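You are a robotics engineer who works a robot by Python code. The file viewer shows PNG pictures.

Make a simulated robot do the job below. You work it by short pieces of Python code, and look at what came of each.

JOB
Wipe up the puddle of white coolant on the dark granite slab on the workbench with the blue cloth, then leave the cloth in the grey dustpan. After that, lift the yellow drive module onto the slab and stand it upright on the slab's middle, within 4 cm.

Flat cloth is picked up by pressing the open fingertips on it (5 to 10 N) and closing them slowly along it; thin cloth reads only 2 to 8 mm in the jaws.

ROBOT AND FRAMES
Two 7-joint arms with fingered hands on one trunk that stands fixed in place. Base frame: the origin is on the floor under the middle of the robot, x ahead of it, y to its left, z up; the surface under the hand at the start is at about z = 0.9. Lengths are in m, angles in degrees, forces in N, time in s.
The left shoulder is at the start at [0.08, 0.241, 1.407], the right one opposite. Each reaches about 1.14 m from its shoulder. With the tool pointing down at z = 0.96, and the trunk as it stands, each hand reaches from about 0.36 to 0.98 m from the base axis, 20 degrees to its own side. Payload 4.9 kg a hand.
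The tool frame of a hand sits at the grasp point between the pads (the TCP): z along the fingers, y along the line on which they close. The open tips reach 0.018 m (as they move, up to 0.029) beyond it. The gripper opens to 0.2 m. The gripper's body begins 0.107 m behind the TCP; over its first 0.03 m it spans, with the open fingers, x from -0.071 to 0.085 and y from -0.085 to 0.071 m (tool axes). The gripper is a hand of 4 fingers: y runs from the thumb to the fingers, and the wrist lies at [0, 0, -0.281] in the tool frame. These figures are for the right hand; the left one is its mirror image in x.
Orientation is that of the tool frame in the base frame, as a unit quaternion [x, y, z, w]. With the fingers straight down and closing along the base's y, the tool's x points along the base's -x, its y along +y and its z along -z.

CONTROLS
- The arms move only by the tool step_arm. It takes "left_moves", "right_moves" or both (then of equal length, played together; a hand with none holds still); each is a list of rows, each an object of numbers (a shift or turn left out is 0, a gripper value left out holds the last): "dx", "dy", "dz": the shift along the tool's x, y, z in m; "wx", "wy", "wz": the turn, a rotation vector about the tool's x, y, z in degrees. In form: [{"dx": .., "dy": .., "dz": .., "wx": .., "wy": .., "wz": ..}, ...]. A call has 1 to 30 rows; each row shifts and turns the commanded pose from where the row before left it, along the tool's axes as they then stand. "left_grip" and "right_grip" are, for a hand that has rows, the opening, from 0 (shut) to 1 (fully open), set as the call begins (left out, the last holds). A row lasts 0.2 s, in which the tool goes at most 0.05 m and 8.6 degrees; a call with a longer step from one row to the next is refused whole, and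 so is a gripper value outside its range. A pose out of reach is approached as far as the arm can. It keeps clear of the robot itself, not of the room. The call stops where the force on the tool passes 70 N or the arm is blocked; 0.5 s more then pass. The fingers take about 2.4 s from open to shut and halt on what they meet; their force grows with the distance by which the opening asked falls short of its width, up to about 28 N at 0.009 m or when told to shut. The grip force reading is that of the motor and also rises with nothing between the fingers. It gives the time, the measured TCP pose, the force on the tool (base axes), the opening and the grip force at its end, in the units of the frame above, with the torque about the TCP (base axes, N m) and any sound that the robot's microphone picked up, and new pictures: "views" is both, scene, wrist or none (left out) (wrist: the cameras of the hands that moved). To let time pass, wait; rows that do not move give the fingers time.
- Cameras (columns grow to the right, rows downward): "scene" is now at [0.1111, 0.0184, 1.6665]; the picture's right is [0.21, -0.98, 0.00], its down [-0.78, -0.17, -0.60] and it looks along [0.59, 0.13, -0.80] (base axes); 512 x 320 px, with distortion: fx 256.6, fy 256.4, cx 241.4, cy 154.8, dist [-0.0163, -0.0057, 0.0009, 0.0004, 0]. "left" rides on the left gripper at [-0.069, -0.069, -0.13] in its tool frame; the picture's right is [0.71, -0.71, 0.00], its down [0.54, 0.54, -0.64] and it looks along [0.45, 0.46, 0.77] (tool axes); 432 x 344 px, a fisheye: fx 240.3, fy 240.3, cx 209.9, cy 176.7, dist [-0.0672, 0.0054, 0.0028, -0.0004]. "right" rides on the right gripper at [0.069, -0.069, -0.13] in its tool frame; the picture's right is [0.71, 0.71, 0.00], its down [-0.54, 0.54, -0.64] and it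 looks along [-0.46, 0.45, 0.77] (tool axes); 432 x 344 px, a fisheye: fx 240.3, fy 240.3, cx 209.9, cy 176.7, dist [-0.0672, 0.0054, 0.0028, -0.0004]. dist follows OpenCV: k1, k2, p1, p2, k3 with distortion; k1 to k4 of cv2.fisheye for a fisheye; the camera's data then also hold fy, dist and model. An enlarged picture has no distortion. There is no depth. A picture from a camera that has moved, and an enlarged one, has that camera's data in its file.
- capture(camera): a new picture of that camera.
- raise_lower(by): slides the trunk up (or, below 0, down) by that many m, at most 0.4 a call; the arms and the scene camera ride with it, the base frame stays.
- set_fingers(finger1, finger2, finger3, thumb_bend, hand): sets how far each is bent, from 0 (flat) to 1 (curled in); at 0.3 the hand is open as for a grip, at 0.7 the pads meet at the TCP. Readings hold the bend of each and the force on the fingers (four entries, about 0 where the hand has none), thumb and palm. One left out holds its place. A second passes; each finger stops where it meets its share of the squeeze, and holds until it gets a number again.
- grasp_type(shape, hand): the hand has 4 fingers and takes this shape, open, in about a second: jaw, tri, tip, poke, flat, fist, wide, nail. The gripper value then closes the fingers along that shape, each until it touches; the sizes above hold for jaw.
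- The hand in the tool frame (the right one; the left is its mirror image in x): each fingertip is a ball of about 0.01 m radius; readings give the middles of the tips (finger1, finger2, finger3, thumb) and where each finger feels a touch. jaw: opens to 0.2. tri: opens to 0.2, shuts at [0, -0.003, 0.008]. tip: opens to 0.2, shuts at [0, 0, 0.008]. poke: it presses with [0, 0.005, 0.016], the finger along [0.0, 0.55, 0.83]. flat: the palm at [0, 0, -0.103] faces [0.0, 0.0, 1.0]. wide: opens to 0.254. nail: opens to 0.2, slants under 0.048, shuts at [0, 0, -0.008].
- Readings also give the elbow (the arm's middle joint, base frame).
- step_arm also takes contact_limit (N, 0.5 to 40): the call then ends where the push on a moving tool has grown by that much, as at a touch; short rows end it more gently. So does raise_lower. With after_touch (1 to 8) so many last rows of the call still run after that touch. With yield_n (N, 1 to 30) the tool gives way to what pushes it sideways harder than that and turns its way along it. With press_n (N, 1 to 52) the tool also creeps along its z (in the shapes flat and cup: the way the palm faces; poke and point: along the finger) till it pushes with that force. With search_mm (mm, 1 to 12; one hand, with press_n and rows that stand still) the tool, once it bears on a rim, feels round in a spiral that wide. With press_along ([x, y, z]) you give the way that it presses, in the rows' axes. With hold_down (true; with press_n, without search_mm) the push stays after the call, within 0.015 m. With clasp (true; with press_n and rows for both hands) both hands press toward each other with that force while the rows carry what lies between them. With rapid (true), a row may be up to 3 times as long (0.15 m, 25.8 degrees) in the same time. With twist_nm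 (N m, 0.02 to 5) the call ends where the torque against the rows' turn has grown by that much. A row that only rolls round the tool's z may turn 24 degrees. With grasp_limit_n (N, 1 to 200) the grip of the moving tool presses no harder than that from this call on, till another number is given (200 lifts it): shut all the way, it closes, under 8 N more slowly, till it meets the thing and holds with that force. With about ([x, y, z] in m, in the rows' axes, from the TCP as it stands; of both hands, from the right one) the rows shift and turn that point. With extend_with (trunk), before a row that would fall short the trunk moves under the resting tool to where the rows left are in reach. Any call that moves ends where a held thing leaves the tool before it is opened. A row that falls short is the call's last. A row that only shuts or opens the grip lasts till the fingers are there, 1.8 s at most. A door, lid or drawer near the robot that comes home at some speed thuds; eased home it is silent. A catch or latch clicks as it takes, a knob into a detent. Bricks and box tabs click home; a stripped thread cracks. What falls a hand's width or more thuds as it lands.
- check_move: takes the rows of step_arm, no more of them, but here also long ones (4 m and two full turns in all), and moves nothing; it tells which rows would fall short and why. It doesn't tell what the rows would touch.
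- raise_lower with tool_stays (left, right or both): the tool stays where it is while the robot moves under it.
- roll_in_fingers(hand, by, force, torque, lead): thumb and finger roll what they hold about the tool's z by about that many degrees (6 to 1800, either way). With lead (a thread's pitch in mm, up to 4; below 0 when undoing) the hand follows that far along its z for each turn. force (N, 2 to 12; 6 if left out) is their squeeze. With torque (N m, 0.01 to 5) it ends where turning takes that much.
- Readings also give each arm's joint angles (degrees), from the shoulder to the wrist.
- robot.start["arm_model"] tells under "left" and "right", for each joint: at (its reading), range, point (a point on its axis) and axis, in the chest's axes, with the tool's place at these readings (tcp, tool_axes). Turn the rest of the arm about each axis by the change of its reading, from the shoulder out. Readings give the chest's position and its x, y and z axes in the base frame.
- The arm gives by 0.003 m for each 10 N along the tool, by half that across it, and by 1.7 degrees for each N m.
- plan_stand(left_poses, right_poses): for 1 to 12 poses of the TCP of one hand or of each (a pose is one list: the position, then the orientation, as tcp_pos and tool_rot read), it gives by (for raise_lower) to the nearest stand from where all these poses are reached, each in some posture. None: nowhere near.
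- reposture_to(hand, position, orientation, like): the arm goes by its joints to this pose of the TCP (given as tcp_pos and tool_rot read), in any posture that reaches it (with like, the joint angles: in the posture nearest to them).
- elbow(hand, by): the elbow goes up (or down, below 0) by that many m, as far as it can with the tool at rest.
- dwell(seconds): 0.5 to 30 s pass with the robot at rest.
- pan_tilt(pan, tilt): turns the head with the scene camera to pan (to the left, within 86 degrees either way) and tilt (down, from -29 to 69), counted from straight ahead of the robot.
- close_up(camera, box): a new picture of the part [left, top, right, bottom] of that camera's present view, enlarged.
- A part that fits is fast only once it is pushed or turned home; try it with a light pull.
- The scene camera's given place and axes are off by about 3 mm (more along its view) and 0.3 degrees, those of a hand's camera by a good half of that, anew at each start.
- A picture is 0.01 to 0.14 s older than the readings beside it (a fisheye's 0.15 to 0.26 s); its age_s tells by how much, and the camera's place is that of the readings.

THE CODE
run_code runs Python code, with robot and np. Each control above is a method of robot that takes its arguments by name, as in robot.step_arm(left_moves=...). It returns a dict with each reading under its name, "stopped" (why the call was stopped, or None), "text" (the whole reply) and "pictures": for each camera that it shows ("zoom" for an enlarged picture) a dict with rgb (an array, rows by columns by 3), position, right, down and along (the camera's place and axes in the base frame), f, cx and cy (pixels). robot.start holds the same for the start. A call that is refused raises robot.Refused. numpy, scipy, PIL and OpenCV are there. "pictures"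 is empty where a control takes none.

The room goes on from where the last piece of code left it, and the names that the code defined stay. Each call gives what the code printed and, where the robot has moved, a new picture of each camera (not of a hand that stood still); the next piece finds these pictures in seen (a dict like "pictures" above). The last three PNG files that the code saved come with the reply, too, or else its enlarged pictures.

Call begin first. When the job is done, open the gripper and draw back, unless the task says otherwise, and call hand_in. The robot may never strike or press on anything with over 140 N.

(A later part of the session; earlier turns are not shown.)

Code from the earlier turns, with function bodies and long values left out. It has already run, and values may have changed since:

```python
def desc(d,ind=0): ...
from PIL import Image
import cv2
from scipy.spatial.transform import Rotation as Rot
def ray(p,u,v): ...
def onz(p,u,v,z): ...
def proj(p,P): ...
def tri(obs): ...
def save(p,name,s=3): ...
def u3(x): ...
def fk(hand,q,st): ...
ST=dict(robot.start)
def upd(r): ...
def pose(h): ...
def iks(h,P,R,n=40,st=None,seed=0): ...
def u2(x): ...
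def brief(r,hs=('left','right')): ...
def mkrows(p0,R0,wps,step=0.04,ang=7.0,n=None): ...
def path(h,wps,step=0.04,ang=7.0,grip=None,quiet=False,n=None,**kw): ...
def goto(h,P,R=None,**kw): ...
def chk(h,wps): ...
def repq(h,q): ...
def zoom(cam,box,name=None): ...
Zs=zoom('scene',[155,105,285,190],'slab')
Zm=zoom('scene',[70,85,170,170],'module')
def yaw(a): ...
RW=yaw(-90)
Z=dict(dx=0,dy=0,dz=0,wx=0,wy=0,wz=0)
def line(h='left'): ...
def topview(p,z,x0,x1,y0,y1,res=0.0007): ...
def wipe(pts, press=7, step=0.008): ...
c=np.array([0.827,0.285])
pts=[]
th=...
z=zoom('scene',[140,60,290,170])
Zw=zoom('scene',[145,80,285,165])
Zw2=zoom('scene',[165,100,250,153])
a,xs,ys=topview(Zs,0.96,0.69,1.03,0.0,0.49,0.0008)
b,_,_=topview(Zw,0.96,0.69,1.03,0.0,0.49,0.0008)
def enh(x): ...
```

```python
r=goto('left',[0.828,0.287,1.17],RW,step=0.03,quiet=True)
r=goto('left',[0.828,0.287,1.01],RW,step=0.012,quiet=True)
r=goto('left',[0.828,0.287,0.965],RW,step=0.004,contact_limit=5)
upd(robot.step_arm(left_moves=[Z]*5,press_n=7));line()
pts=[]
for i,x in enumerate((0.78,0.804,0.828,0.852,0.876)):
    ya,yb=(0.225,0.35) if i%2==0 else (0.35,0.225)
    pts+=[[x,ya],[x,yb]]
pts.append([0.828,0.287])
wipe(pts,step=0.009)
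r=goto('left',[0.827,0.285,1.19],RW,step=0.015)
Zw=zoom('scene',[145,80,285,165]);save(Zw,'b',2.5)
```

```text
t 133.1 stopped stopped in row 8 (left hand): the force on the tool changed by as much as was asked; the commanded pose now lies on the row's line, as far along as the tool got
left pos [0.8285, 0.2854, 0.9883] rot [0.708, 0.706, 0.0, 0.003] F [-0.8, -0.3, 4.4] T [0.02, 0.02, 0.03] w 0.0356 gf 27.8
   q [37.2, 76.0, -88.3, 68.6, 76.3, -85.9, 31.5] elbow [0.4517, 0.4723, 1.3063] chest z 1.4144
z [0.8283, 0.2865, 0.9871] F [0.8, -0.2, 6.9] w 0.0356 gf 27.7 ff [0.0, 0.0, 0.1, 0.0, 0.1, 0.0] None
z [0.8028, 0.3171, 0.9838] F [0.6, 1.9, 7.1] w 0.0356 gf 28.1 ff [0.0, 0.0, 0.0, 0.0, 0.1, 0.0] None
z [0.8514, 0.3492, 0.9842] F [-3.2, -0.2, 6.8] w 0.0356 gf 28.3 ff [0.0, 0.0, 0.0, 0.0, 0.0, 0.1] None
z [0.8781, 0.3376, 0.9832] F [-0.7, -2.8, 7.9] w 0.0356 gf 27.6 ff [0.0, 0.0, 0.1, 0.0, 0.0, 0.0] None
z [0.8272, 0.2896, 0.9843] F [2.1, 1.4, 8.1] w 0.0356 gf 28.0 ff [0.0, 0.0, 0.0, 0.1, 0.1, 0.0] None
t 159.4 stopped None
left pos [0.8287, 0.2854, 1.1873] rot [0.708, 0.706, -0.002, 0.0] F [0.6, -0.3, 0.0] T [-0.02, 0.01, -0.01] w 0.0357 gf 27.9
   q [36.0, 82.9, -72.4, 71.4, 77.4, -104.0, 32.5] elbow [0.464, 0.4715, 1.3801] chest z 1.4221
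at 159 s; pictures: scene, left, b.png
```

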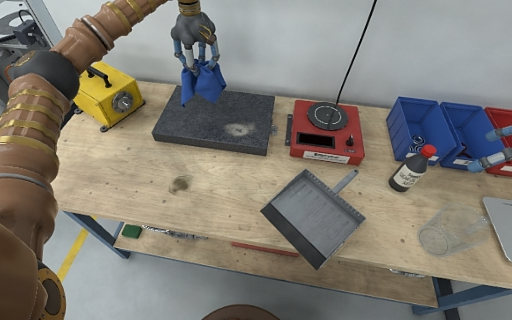

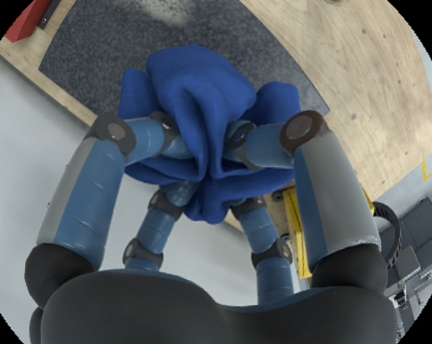

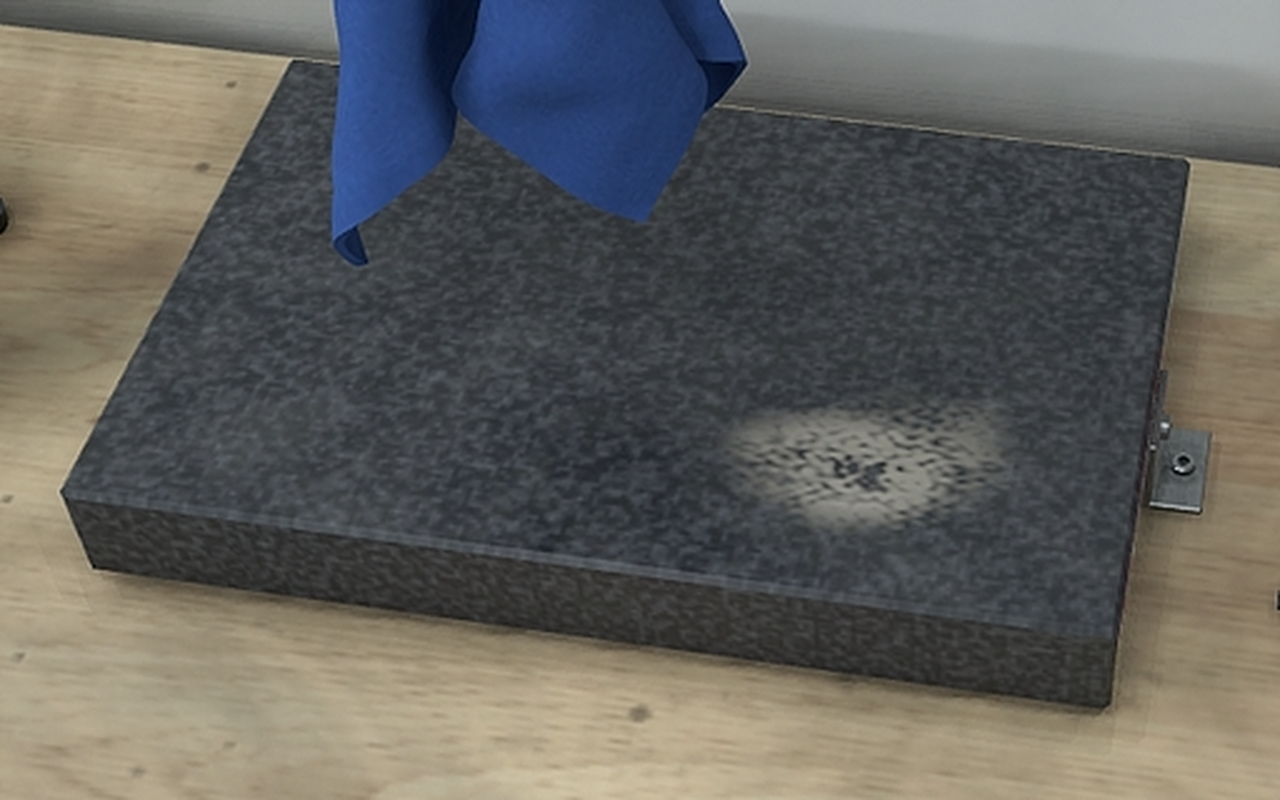

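```python
RP=yaw(-130)
r=goto('left',[0.68,0.15,1.17],RW,step=0.03,quiet=True)
r=brief(robot.raise_lower(by=0.08),('left',))
chk('left',[([0.509,-0.16,1.13],RP),([0.509,-0.16,0.94],RP)])
r=goto('left',[0.509,-0.16,1.13],RP,step=0.025)
z=zoom('scene',[240,130,400,270]);save(z,'a',2)
```

```text
t 164.6 stopped None
left pos [0.6791, 0.1494, 1.2501] rot [0.708, 0.706, -0.003, 0.0] F [-0.3, 0.2, 0.2] T [0.01, 0.03, -0.01] w 0.0357 gf 27.8
   q [39.9, 87.4, -81.7, 102.8, 89.4, -98.4, 62.4] elbow [0.451, 0.4963, 1.4707] chest z 1.4853
every row is in reach
left fingertips at the last pose, as now bent (base frame): [[0.496, -0.172, 0.935], [0.525, -0.171, 0.935], [0.521, -0.143, 0.936], [0.495, -0.146, 0.935]]
t 168.2 stopped None
left pos [0.5085, -0.158, 1.1285] rot [0.906, 0.423, 0.0, -0.002] F [0.0, -0.8, -1.2] T [0.04, 0.0, 0.16] w 0.0351 gf 28.3
   q [7.9, 79.9, -91.6, 106.0, 79.7, -91.3, 58.2] elbow [0.5229, 0.2605, 1.4081] chest z 1.4898
at 168 s; pictures: scene, right, left, a.png
```

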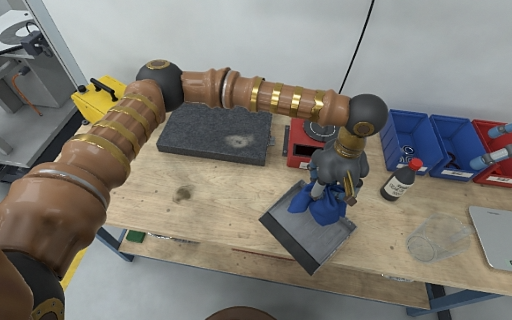

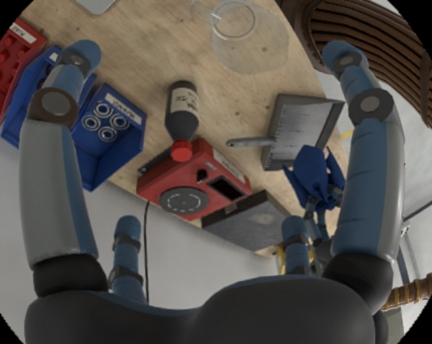

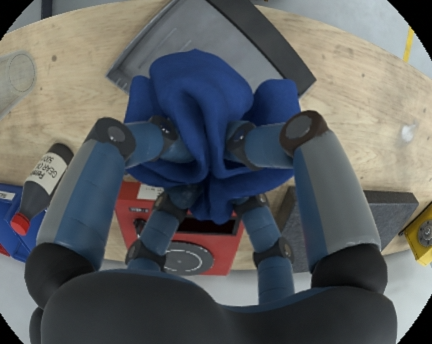

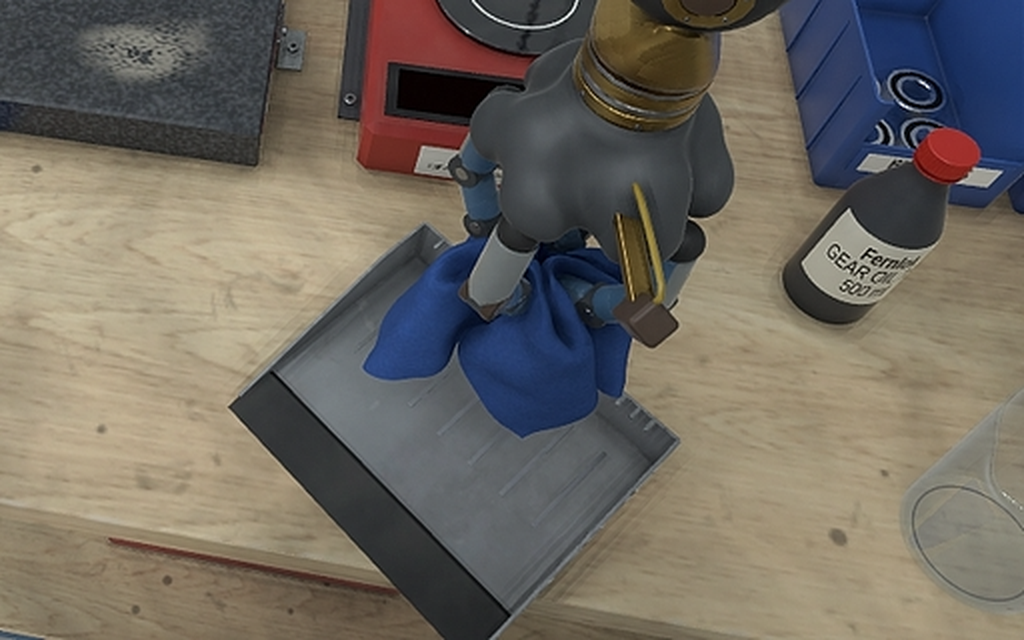

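```python
r=goto('left',[0.499,-0.151,1.08],RP,step=0.012,quiet=True)
r=goto('left',[0.499,-0.151,0.99],RP,step=0.008,contact_limit=5)
z=zoom('scene',[240,130,400,280]);save(z,'a',2)
r=goto('left',[0.507,-0.158,0.945],RP,step=0.006,contact_limit=4)
z=zoom('scene',[240,130,400,280]);save(z,'b',2)
```

```text
t 175.8 stopped None
left pos [0.5002, -0.153, 0.9893] rot [0.906, 0.423, 0.002, 0.0] F [0.7, 0.5, -0.1] T [0.05, -0.01, 0.11] w 0.0351 gf 28.3
   q [8.2, 71.4, -101.7, 101.6, 68.8, -82.8, 56.7] elbow [0.5026, 0.2612, 1.3352] chest z 1.4889
t 178.0 stopped None
left pos [0.5045, -0.1563, 0.9461] rot [0.906, 0.423, 0.002, 0.0] F [0.1, 1.1, 0.2] T [0.05, 0.0, 0.11] w 0.0351 gf 27.9
   q [7.1, 68.9, -103.7, 97.2, 66.5, -79.9, 54.8] elbow [0.4932, 0.2506, 1.316] chest z 1.4878
at 178 s; pictures: scene, left, a.png, b.png
```

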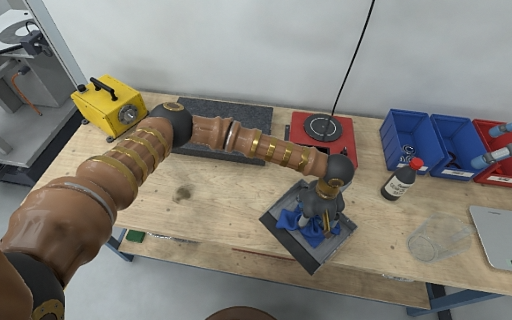

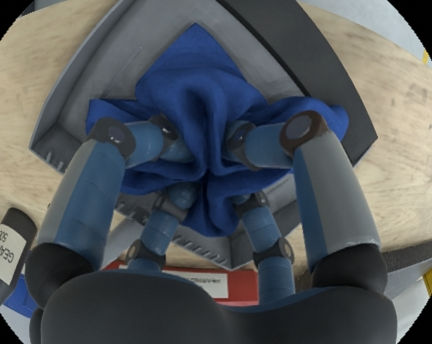

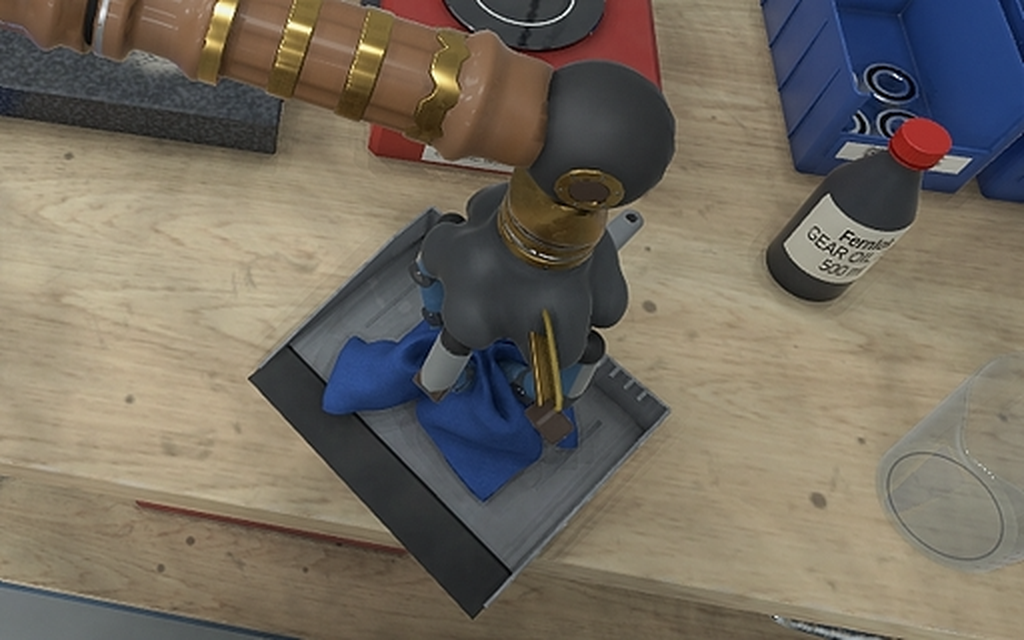

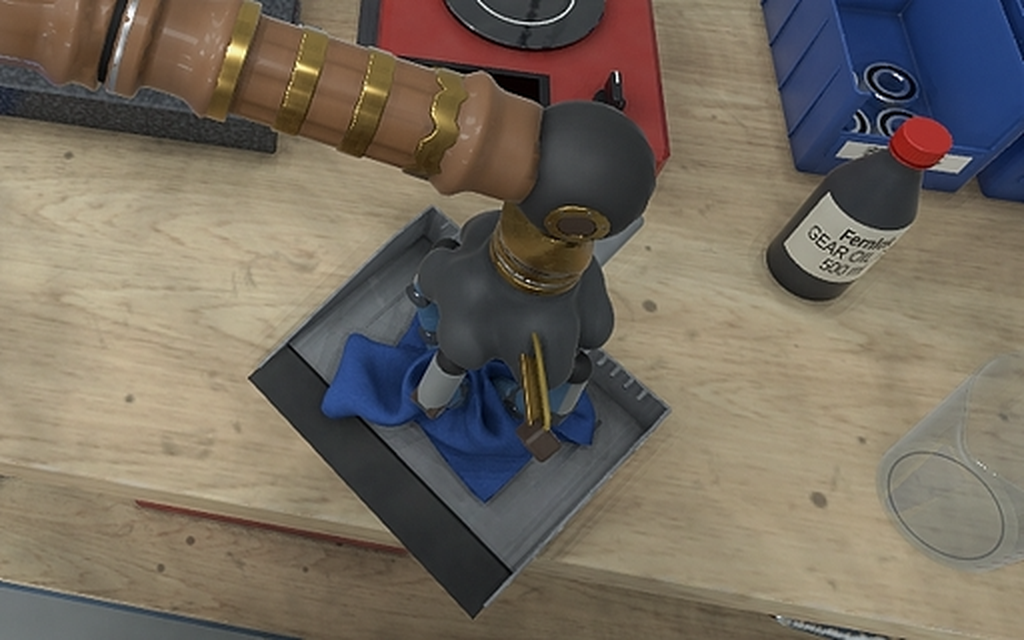

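```python
r=goto('left',[0.510,-0.169,0.944],RP,step=0.004,contact_limit=4)
upd(robot.step_arm(left_moves=[Z]*6,left_grip=0.3));line()
upd(robot.step_arm(left_moves=[Z]*6,left_grip=0.42));line()
r=goto('left',[0.510,-0.169,1.0],RP,step=0.006)
r=goto('left',[0.510,-0.169,1.08],RP,step=0.015)
z=zoom('scene',[240,130,400,280]);save(z,'b',2)
```

```text
t 179.2 stopped None
left pos [0.5119, -0.171, 0.9442] rot [0.905, 0.424, -0.003, 0.002] F [-0.6, 0.1, -0.5] T [0.04, 0.01, 0.14] w 0.035 gf 28.5
   q [5.5, 68.5, -102.6, 94.6, 67.2, -79.6, 53.7] elbow [0.4931, 0.2399, 1.3155] chest z 1.4878
z [0.5119, -0.1709, 0.9443] F [-0.5, 0.1, -0.5] w 0.0508 gf 1.1 ff [0.0, 0.0, 0.0, 0.1, 0.0, 0.1] None
z [0.5118, -0.1708, 0.9445] F [-0.3, 0.9, 1.0] w 0.0824 gf 0.0 ff [0.1, 0.9, 0.0, 0.0, 0.0, 0.0] None
t 185.8 stopped None
left pos [0.5099, -0.168, 0.9989] rot [0.906, 0.423, -0.002, -0.001] F [0.0, -0.5, 0.1] T [-0.06, -0.01, -0.01] w 0.0822 gf 0.1
   q [6.1, 71.6, -99.6, 98.5, 70.3, -83.5, 55.1] elbow [0.5058, 0.2458, 1.3416] chest z 1.4899
t 187.4 stopped None
left pos [0.5104, -0.1691, 1.0809] rot [0.908, 0.419, 0.002, -0.001] F [0.3, 0.0, 0.5] T [-0.01, 0.0, -0.02] w 0.0822 gf 0.0
   q [6.3, 76.8, -94.6, 102.9, 75.7, -88.6, 56.8] elbow [0.5158, 0.2456, 1.385] chest z 1.4894
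at 187 s; pictures: scene, left, b.png
```

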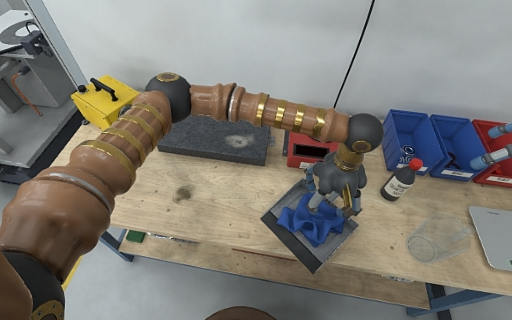

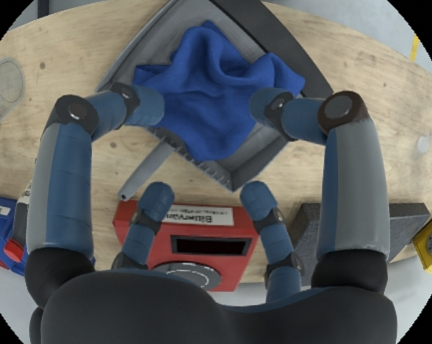

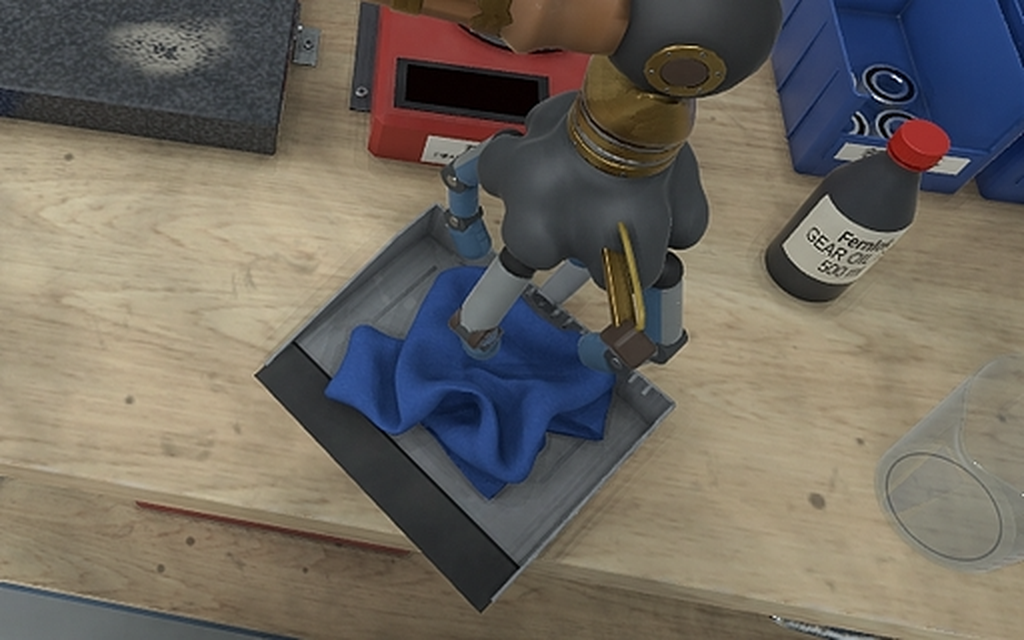

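```python
r=goto('left',[0.51,-0.16,1.2],RP,step=0.03,quiet=True)
r=goto('left',[0.55,0.35,1.25],RW,step=0.04,grip=1.0)
r=upd(robot.pan_tilt(pan=35,tilt=42))
Za=zoom('scene',[170,105,290,190]);save(Za,'a',2.5)
```

```text
t 191.7 stopped None
left pos [0.5462, 0.3473, 1.2494] rot [0.707, 0.708, -0.001, -0.001] F [0.1, -1.0, 0.3] T [0.04, -0.01, -0.01] w 0.1999 gf 0.1
   q [71.2, 87.6, -82.6, 124.2, 92.1, -97.4, 53.1] elbow [0.2627, 0.6529, 1.4763] chest z 1.4896
at 193 s; pictures: scene, left, a.png
```

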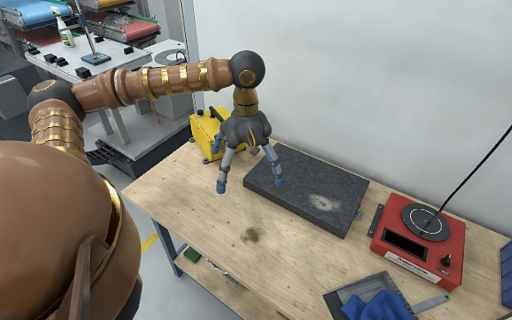

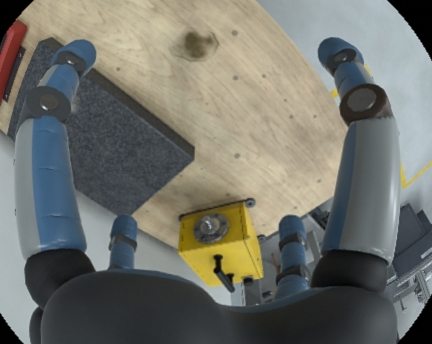

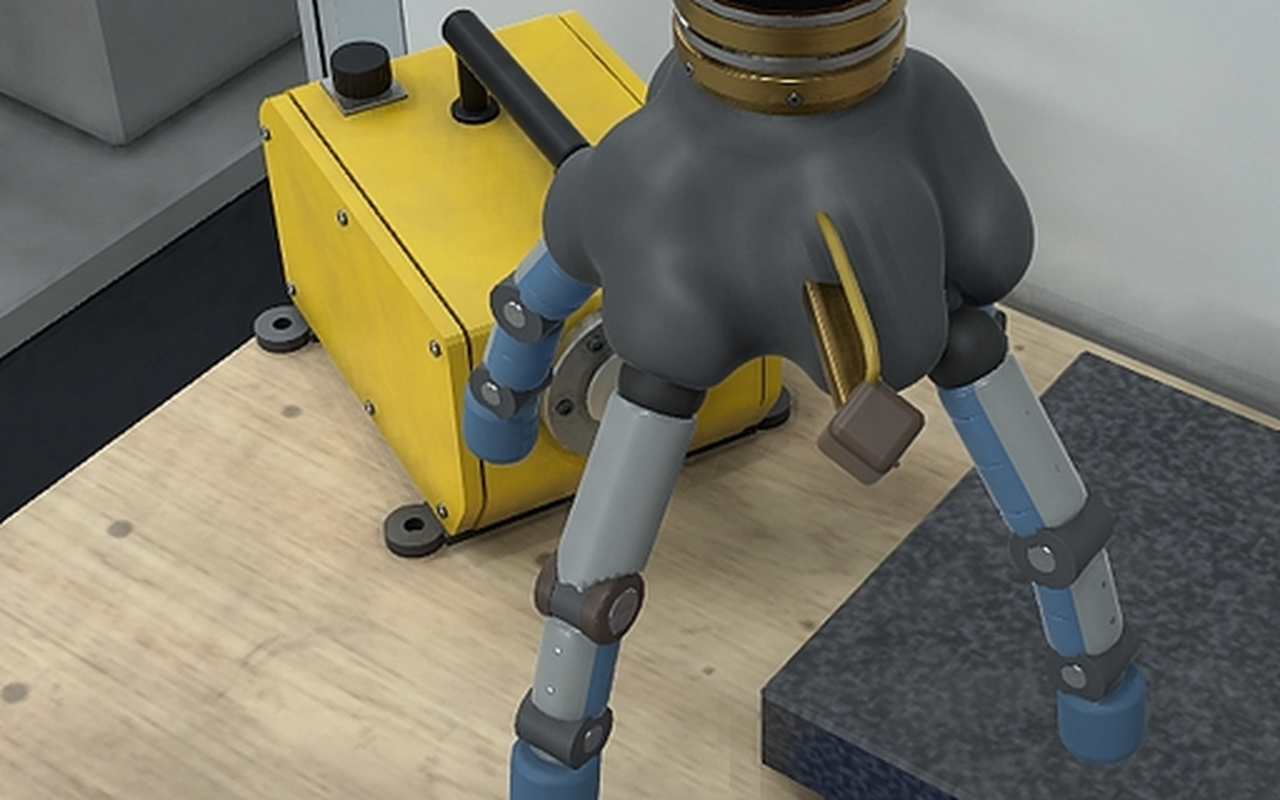

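```python
r=goto('left',[0.75,0.64,1.24],RW,step=0.04)
V1=zoom('left',[120,70,320,270]);save(V1,'a',2.5)
r=goto('left',[0.80,0.45,1.22],yaw(-55),step=0.04)
V2=zoom('left',[120,110,320,310]);save(V2,'b',2.5)
print(V1['rgb'].shape)
```

```text
t 195.3 stopped None
left pos [0.749, 0.644, 1.2365] rot [0.705, 0.71, -0.003, 0.002] F [0.8, 0.3, 0.1] T [0.03, -0.01, -0.01] w 0.1999 gf 0.0
   q [61.2, 88.6, -83.3, 62.6, 86.1, -95.2, 1.5] elbow [0.3321, 0.6127, 1.4854] chest z 1.4922
t 197.0 stopped None
left pos [0.7999, 0.4481, 1.2217] rot [0.461, 0.887, 0.003, 0.0] F [-0.3, 0.4, 0.5] T [0.0, 0.0, 0.0] w 0.1999 gf 0.0
   q [50.7, 87.0, -84.0, 72.7, 84.9, -94.6, 56.6] elbow [0.3941, 0.5604, 1.4752] chest z 1.494
(432, 432, 3)
at 197 s; pictures: scene, left, a.png, b.png
```

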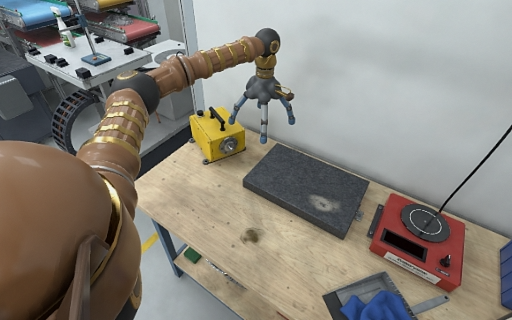

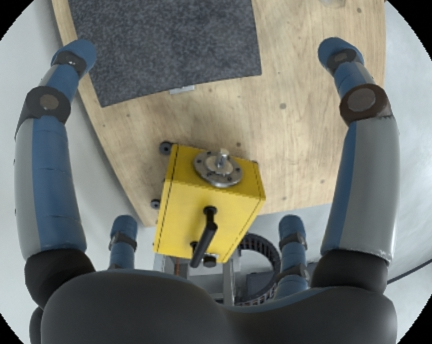

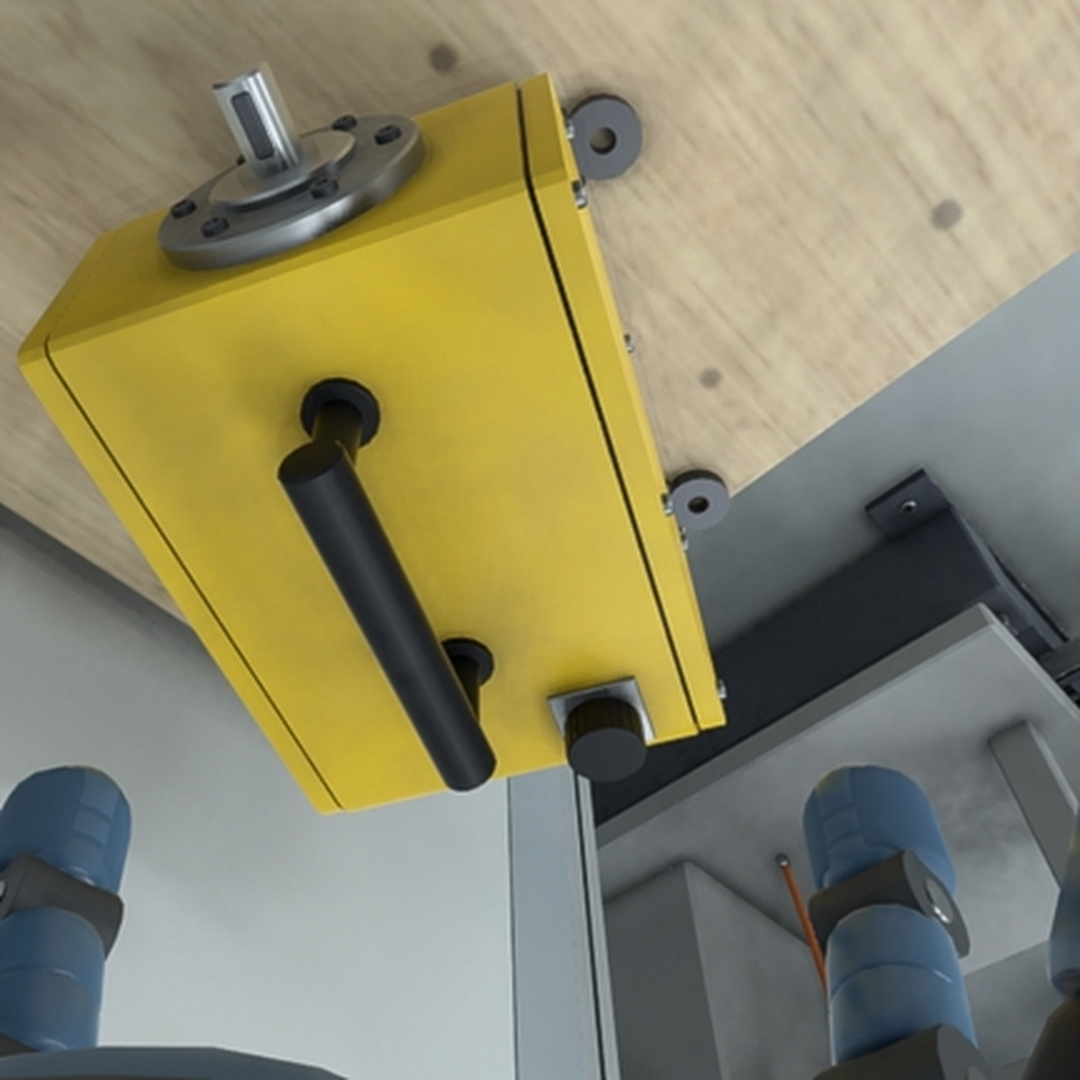

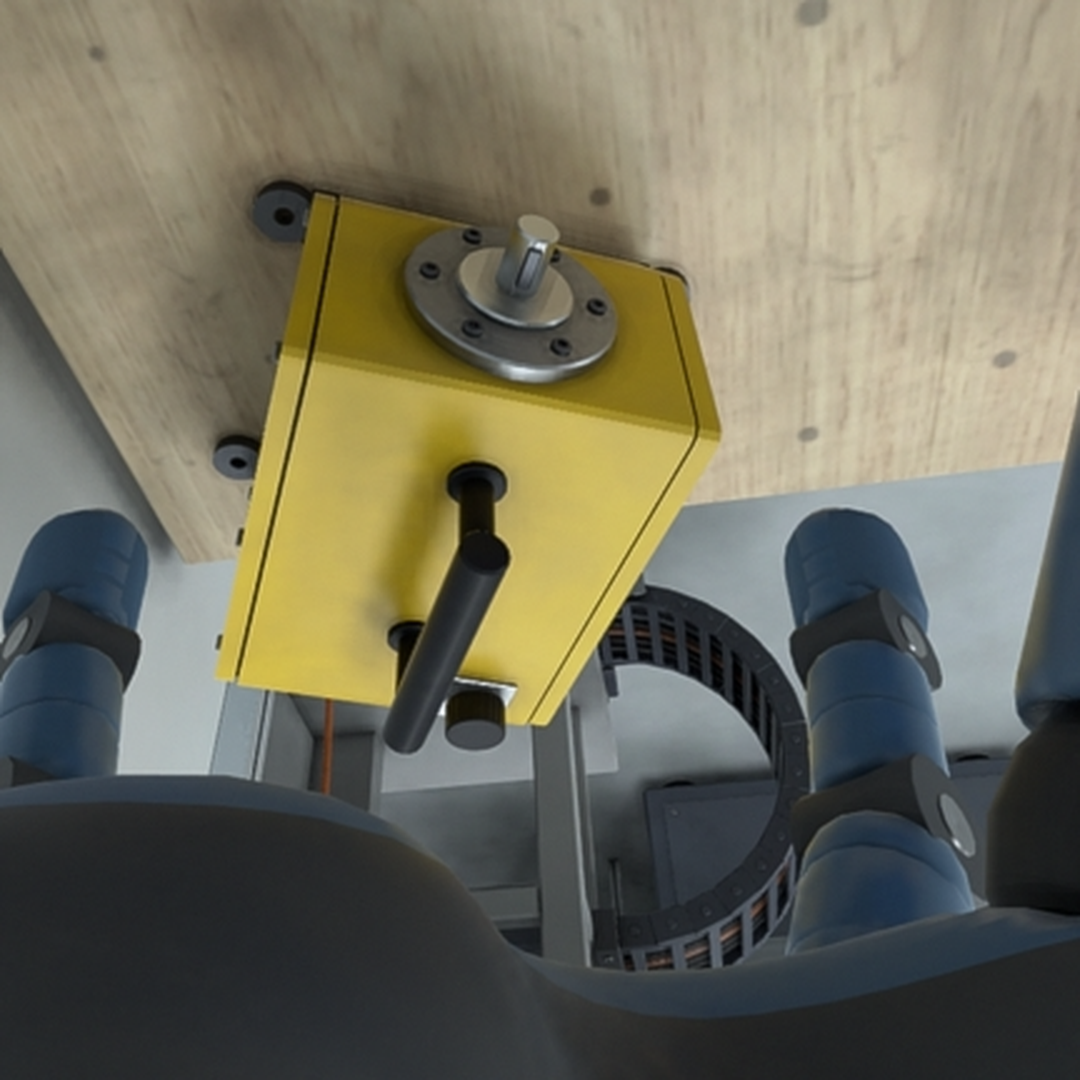

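```python
def k(u,v,s=2.5): return ((u+0.5)/s-0.5,(v+0.5)/s-0.5)
F={'barNear':[(V1,*k(310,463)),(V2,*k(485,552)),(Zm,*k(682,270))],
'barFar':[(V1,*k(470,770)),(V2,*k(403,736)),(Zm,*k(496,156)),(Za,*k(460,28))],
'postNear':[(V1,*k(340,410)),(V2,*k(477,482)),(Zm,*k(699,328))],
'postFar':[(V1,*k(465,661)),(V2,*k(411,638)),(Zm,*k(547,232)),(Za,*k(475,108))],
'cap':[(V1,*k(606,753)),(V2,*k(474,733)),(Za,*k(361,56))],
'shaft':[(V1,*k(238,76)),(V2,*k(538,227)),(Zm,*k(866,492))],
'foot1':[(V1,*k(603,139)),(Zm,*k(651,664)),(Za,*k(413,524))],
'foot2':[(V1,*k(698,505)),(Zm,*k(424,499)),(Za,*k(281,324))],
'topNearL':[(V1,*k(530,190)),(V2,*k(696,437)),(Zm,*k(634,475))],
'topNearR':[(V1,*k(48,357)),(V2,*k(311,360)),(Zm,*k(898,285))],
'topFarL':[(V1,*k(697,733)),(V2,*k(530,722)),(Zm,*k(333,270))],
'topFarR':[(V1,*k(342,808)),(V2,*k(236,680)),(Zm,*k(601,101))]}
M={}
for n,o in F.items():
    M[n],e=tri(o);print(n,M[n],e)
zf=M['foot1'][2]
print(onz(V2,*k(283,215),zf),onz(V2,*k(237,461),zf))
d=M['barFar']-M['barNear'];print('bar',(M['barFar']+M['barNear'])/2,np.linalg.norm(d),np.degrees(np.arctan2(d[1],d[0])))
d=M['topFarL']+M['topFarR']-M['topNearL']-M['topNearR'];print((M['topFarL']+M['topFarR']+M['topNearL']+M['topNearR'])/4,np.linalg.norm(d)/2,np.degrees(np.arctan2(d[1],d[0])))
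print('dia',62/2.5/V1['f']*np.linalg.norm(M['barNear']-V1['position']))
```

```text
barNear [0.8352 0.6628 1.1037] [0.0027, 0.0017, 0.003]
barFar [0.893  0.7846 1.1068] [0.0042, 0.0014, 0.0027, 0.0027]
postNear [0.8394 0.672  1.0599] [0.0019, 0.0013, 0.0021]
postFar [0.8898 0.7768 1.061 ] [0.0035, 0.001, 0.0026, 0.0018]
cap [0.8689 0.8348 1.0834] [0.0032, 0.0014, 0.0024]
shaft [0.8006 0.5892 1.0005] [0.0024, 0.0024, 0.0019]
foot1 [0.7479 0.7141 0.9033] [0.0018, 0.002, 0.0009]
foot2 [0.8339 0.8898 0.9007] [0.0036, 0.0028, 0.0009]
topNearL [0.7478 0.6629 1.0569] [0.0027, 0.0019, 0.0034]
topNearR [0.892  0.5962 1.0541] [0.003, 0.0028, 0.0039]
topFarL [0.8447 0.8657 1.064 ] [0.0061, 0.0029, 0.0038]
topFarR [0.9881 0.7999 1.0615] [0.0048, 0.002, 0.0046]
[0.9316 0.6257 0.9033] [1.0147 0.8004 0.9033]
bar [0.8641 0.7237 1.1053] 0.1348609647520393 64.63191212342014
[0.8682 0.7312 1.0591] 0.2251092981178043 64.59550157696509
dia 0.018063990942055734
at 197 s; pictures: none, as the robot has not moved
```

```python
r=goto('left',[0.70,0.35,1.25],yaw(-90),step=0.04,quiet=True)
for g in (0.4,0.3,0.15,0.0):
    upd(robot.step_arm(left_moves=[Z]*8,left_grip=g));print(g,ST['left_grip_width'],ST['left_gripper_force'],ST['left_bend'],ST['left_fingertips'])
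c=robot.capture(camera='scene')['pictures']['scene'];u,v=proj(c,np.array(ST['left_tcp_pos'])+[0,0,0.05])[0]
Zh=zoom('scene',[u-45,v-35,u+45,v+35]);save(Zh,'a',2.5)
upd(robot.set_fingers(hand='left',finger1=0.85,finger2=0.85,finger3=0.85,thumb_bend=0.85));print(ST['left_grip_width'],ST['left_gripper_force'],ST['left_bend'],ST['left_fingertips'],ST['left_finger forces'])
Zh=zoom('scene',[u-45,v-35,u+45,v+35]);save(Zh,'b',2.5)
```

```text
0.4 0.0785 0.0 [0.54, 0.54, 0.54, 0.54] [[-0.0501, 0.0, 0.0077], [-0.0002, 0.0489, 0.0077], [0.0491, 0.0003, 0.0082], [0.0, -0.0487, 0.0081]]
0.3 0.0588 0.0 [0.58, 0.58, 0.58, 0.58] [[-0.0407, -0.0008, 0.0082], [0.0, 0.0395, 0.0084], [0.0387, 0.0002, 0.0086], [-0.0004, -0.0401, 0.008]]
0.15 0.0298 0.0 [0.64, 0.64, 0.64, 0.64] [[-0.0236, 0.0002, 0.009], [-0.0001, 0.0232, 0.008], [0.0254, 0.0011, 0.0085], [0.0, -0.0252, 0.0083]]
0.0 0.0 27.9 [0.7, 0.7, 0.7, 0.7] [[-0.0093, 0.0008, 0.0096], [0.0009, 0.0106, 0.009], [0.0092, 0.0007, 0.0091], [0.0, -0.0085, 0.0089]]
0.0 0.0 [0.69, 0.68, 0.7, 0.69] [[-0.0105, 0.0026, 0.0082], [-0.0001, 0.014, 0.0087], [0.0101, 0.0046, 0.0082], [0.0002, -0.005, 0.0046]] [0.0, 0.1, 0.1, 0.1, 0.0, 0.0]
at 212 s; pictures: scene, left, a.png, b.png
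```

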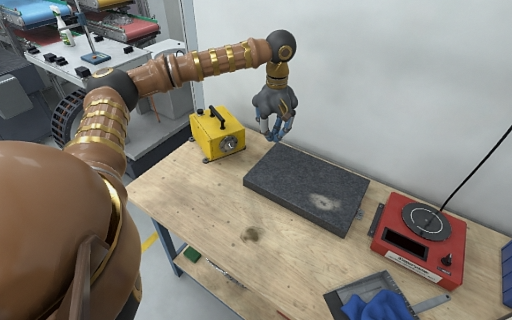

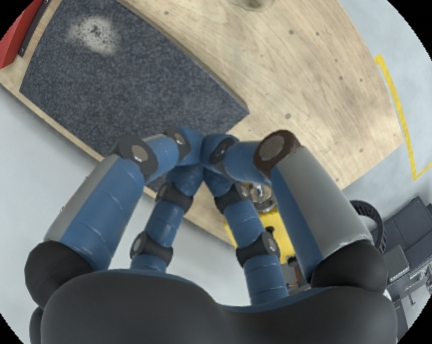

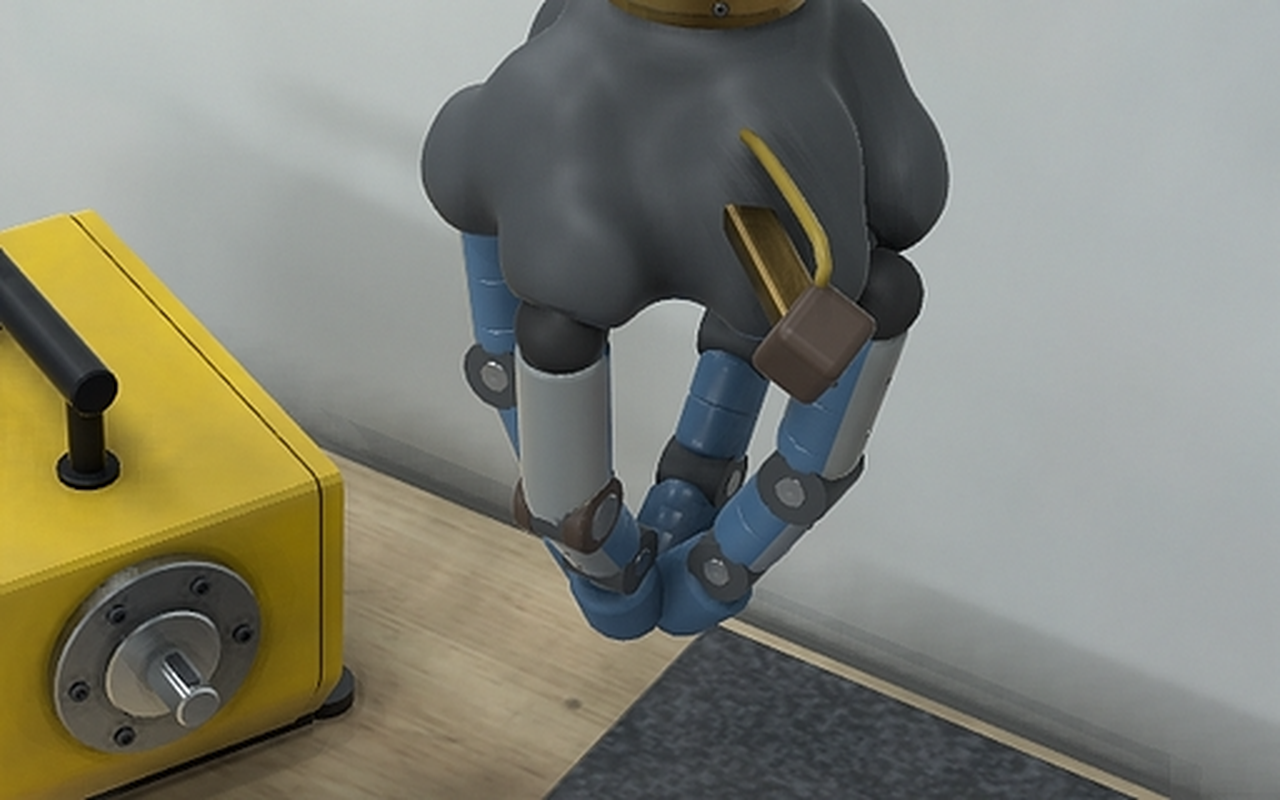

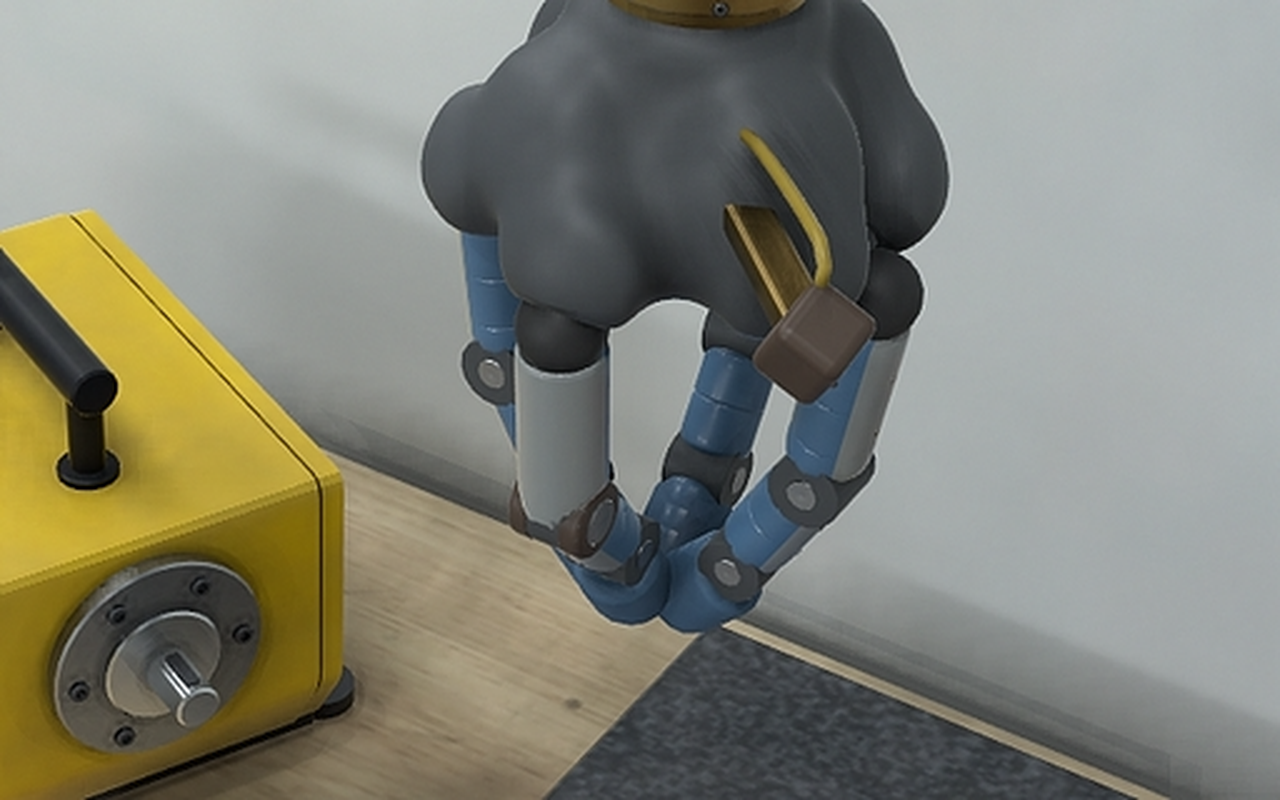

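```python
upd(robot.step_arm(left_moves=[Z]*8,left_grip=0.4));print(ST['left_fingertips'])
BC=np.array([0.865,0.726,1.105]);ba=np.radians(64.6);BD=np.array([np.cos(ba),np.sin(ba),0])
def grasp_R(lean,az,bd=None):
    bd=BD if bd is None else bd
    a=np.radians(lean);b=np.radians(az)
    z=np.array([np.sin(a)*np.cos(b),np.sin(a)*np.sin(b),-np.cos(a)])
    e=bd-z*(bd@z);e/=np.linalg.norm(e)   # = (x+y)/sqrt2
    f=np.cross(z,e)                      # = (y-x)/sqrt2
    x=(e-f)/np.sqrt(2);y=(e+f)/np.sqrt(2)
    return Rot.from_matrix(np.stack([x,y,z],1))
print((grasp_R(0,0)*yaw(-70.4).inv()).magnitude())
r=brief(robot.raise_lower(by=-0.07))
for lean in (12,15,18,21,24):
    R=grasp_R(lean,28);P=BC+R.apply([0,0,0.017])
    W=P-R.apply([0,0,0.281]);print(lean,P,np.linalg.norm(W-[0.08,0.241,ST['chest position'][2]]))
    chk('left',[(P+[-0.01,-0.005,0.1],R),(P,R),(P+[0,0,0.1],R)])
```

```text
[[-0.0492, -0.0004, 0.0073], [0.0002, 0.0495, 0.0087], [0.0498, -0.0003, 0.0078], [0.0005, -0.0495, 0.0078]]
0.0
t 216.0 stopped None
left pos [0.7016, 0.3499, 1.1795] rot [0.709, 0.706, 0.0, 0.0] F [-0.7, 0.0, 0.3] T [-0.02, 0.01, 0.03] w 0.0798 gf 0.1
   q [56.6, 88.4, -82.6, 98.1, 89.3, -97.3, 41.2] elbow [0.3608, 0.5896, 1.4078] chest z 1.4151
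right pos [0.546, -0.5618, 1.2018] rot [-0.062, 0.992, 0.104, 0.039] F [-0.4, -0.1, -0.3] T [0.02, 0.01, 0.0] w 0.1998 gf 0.0
   q [88.7, 81.8, -74.8, 105.7, -83.2, 99.5, 100.6] elbow [0.1301, -0.6845, 1.3607] chest z 1.4151
12 [0.8681 0.7277 1.0884] 0.8695224717370218
left hand would fall short: row 2, 3 (row 2: the arm is stretched; short by 0.022 m and 0.0 degrees; no clear posture reaches the last pose from here; it does with the tool turned by [5.0, -14.0, 0.0] degrees about the base axes; with extend_with the robot looks for a place from which the rows are in reach)
left fingertips at the last pose, as now bent (base frame): [[0.886, 0.683, 1.178], [0.914, 0.746, 1.189], [0.852, 0.776, 1.18], [0.824, 0.713, 1.169]]
15 [0.8689 0.7281 1.0886] 0.8563410366743291
every row is in reach
left fingertips at the last pose, as now bent (base frame): [[0.888, 0.684, 1.178], [0.915, 0.746, 1.192], [0.853, 0.777, 1.181], [0.826, 0.713, 1.167]]
18 [0.8696 0.7285 1.0888] 0.8434150845249025
every row is in reach
left fingertips at the last pose, as now bent (base frame): [[0.889, 0.685, 1.178], [0.915, 0.747, 1.195], [0.854, 0.777, 1.181], [0.828, 0.714, 1.164]]
21 [0.8704 0.7289 1.0891] 0.8307927845631087
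every row is in reach
left fingertips at the last pose, as now bent (base frame): [[0.891, 0.685, 1.178], [0.915, 0.747, 1.197], [0.854, 0.777, 1.182], [0.83, 0.714, 1.162]]
24 [0.8711 0.7292 1.0895] 0.818523568163801
every row is in reach
left fingertips at the last pose, as now bent (base frame): [[0.893, 0.686, 1.179], [0.915, 0.748, 1.2], [0.855, 0.778, 1.183], [0.832, 0.715, 1.161]]
at 216 s; pictures: scene, right, left
```

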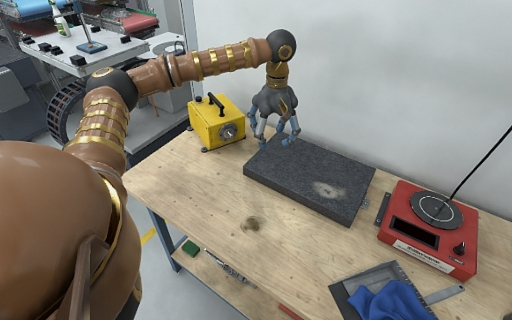

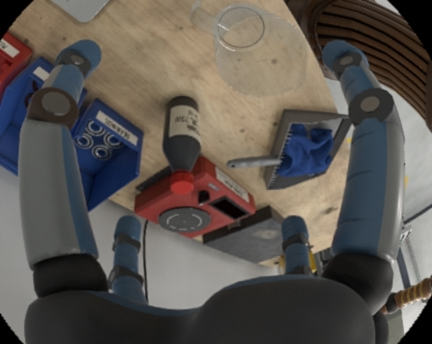

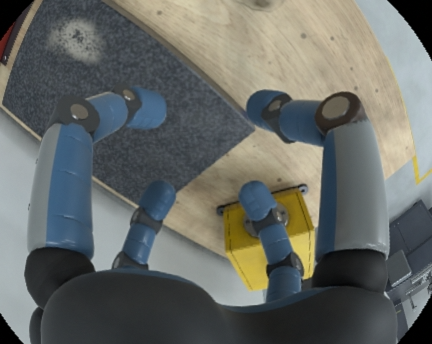

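```python
RG=grasp_R(18,28);PG=BC+RG.apply([0,0,0.017])
r=path('left',[([0.78,0.55,1.21],grasp_R(8,28)),(PG+[-0.01,-0.005,0.11],RG)],step=0.03,grip=0.33)
r=goto('left',PG+[0,0,0.065],RG,step=0.01)
def overlay(p,name,s=2.5,pts=(),lines=()):
    im=cv2.resize(p['rgb'],None,fx=s,fy=s,interpolation=cv2.INTER_CUBIC).copy()
    f=lambda P:tuple(int(round(x)) for x in (proj(p,P)[0]+0.5)*s-0.5)
    for P in pts: cv2.circle(im,f(P),5,(255,0,0),2)
    for A,B in lines:
        for t in np.linspace(0,1,20): cv2.circle(im,f(A+(B-A)*t),2,(0,255,0),-1)
    Image.fromarray(im).save(name+'.png')
def tips(h='left'):
    p,R=pose(h);return [p+R.apply(t) for t in ST[h+'_fingertips']]
V3=zoom('left',[90,40,330,280]);overlay(V3,'a',pts=tips()+[M['postNear'],M['postFar']],lines=[(M['barNear'],M['barFar'])])
c=robot.capture(camera='scene')['pictures']['scene'];u,v=proj(c,BC)[0]
Zh=zoom('scene',[u-50,v-40,u+50,v+40]);overlay(Zh,'b',pts=tips()+[M['postNear'],M['postFar']],lines=[(M['barNear'],M['barFar'])])
```

```text
t 220.1 stopped None
left pos [0.8604, 0.7239, 1.1952] rot [0.56, 0.814, 0.136, 0.071] F [0.6, 0.1, 0.0] T [0.01, -0.03, -0.01] w 0.0663 gf 0.0
   q [53.2, 90.4, -81.1, 43.7, 78.3, -79.3, 11.3] elbow [0.3803, 0.5755, 1.4242] chest z 1.4148
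t 221.7 stopped None
left pos [0.87, 0.7297, 1.1571] rot [0.562, 0.812, 0.139, 0.072] F [0.1, 0.2, 0.5] T [-0.04, -0.02, 0.0] w 0.0663 gf 0.2
   q [51.3, 87.6, -81.0, 40.0, 76.5, -76.3, 9.5] elbow [0.3926, 0.5626, 1.402] chest z 1.4148
at 222 s; pictures: scene, left, a.png, b.png
```

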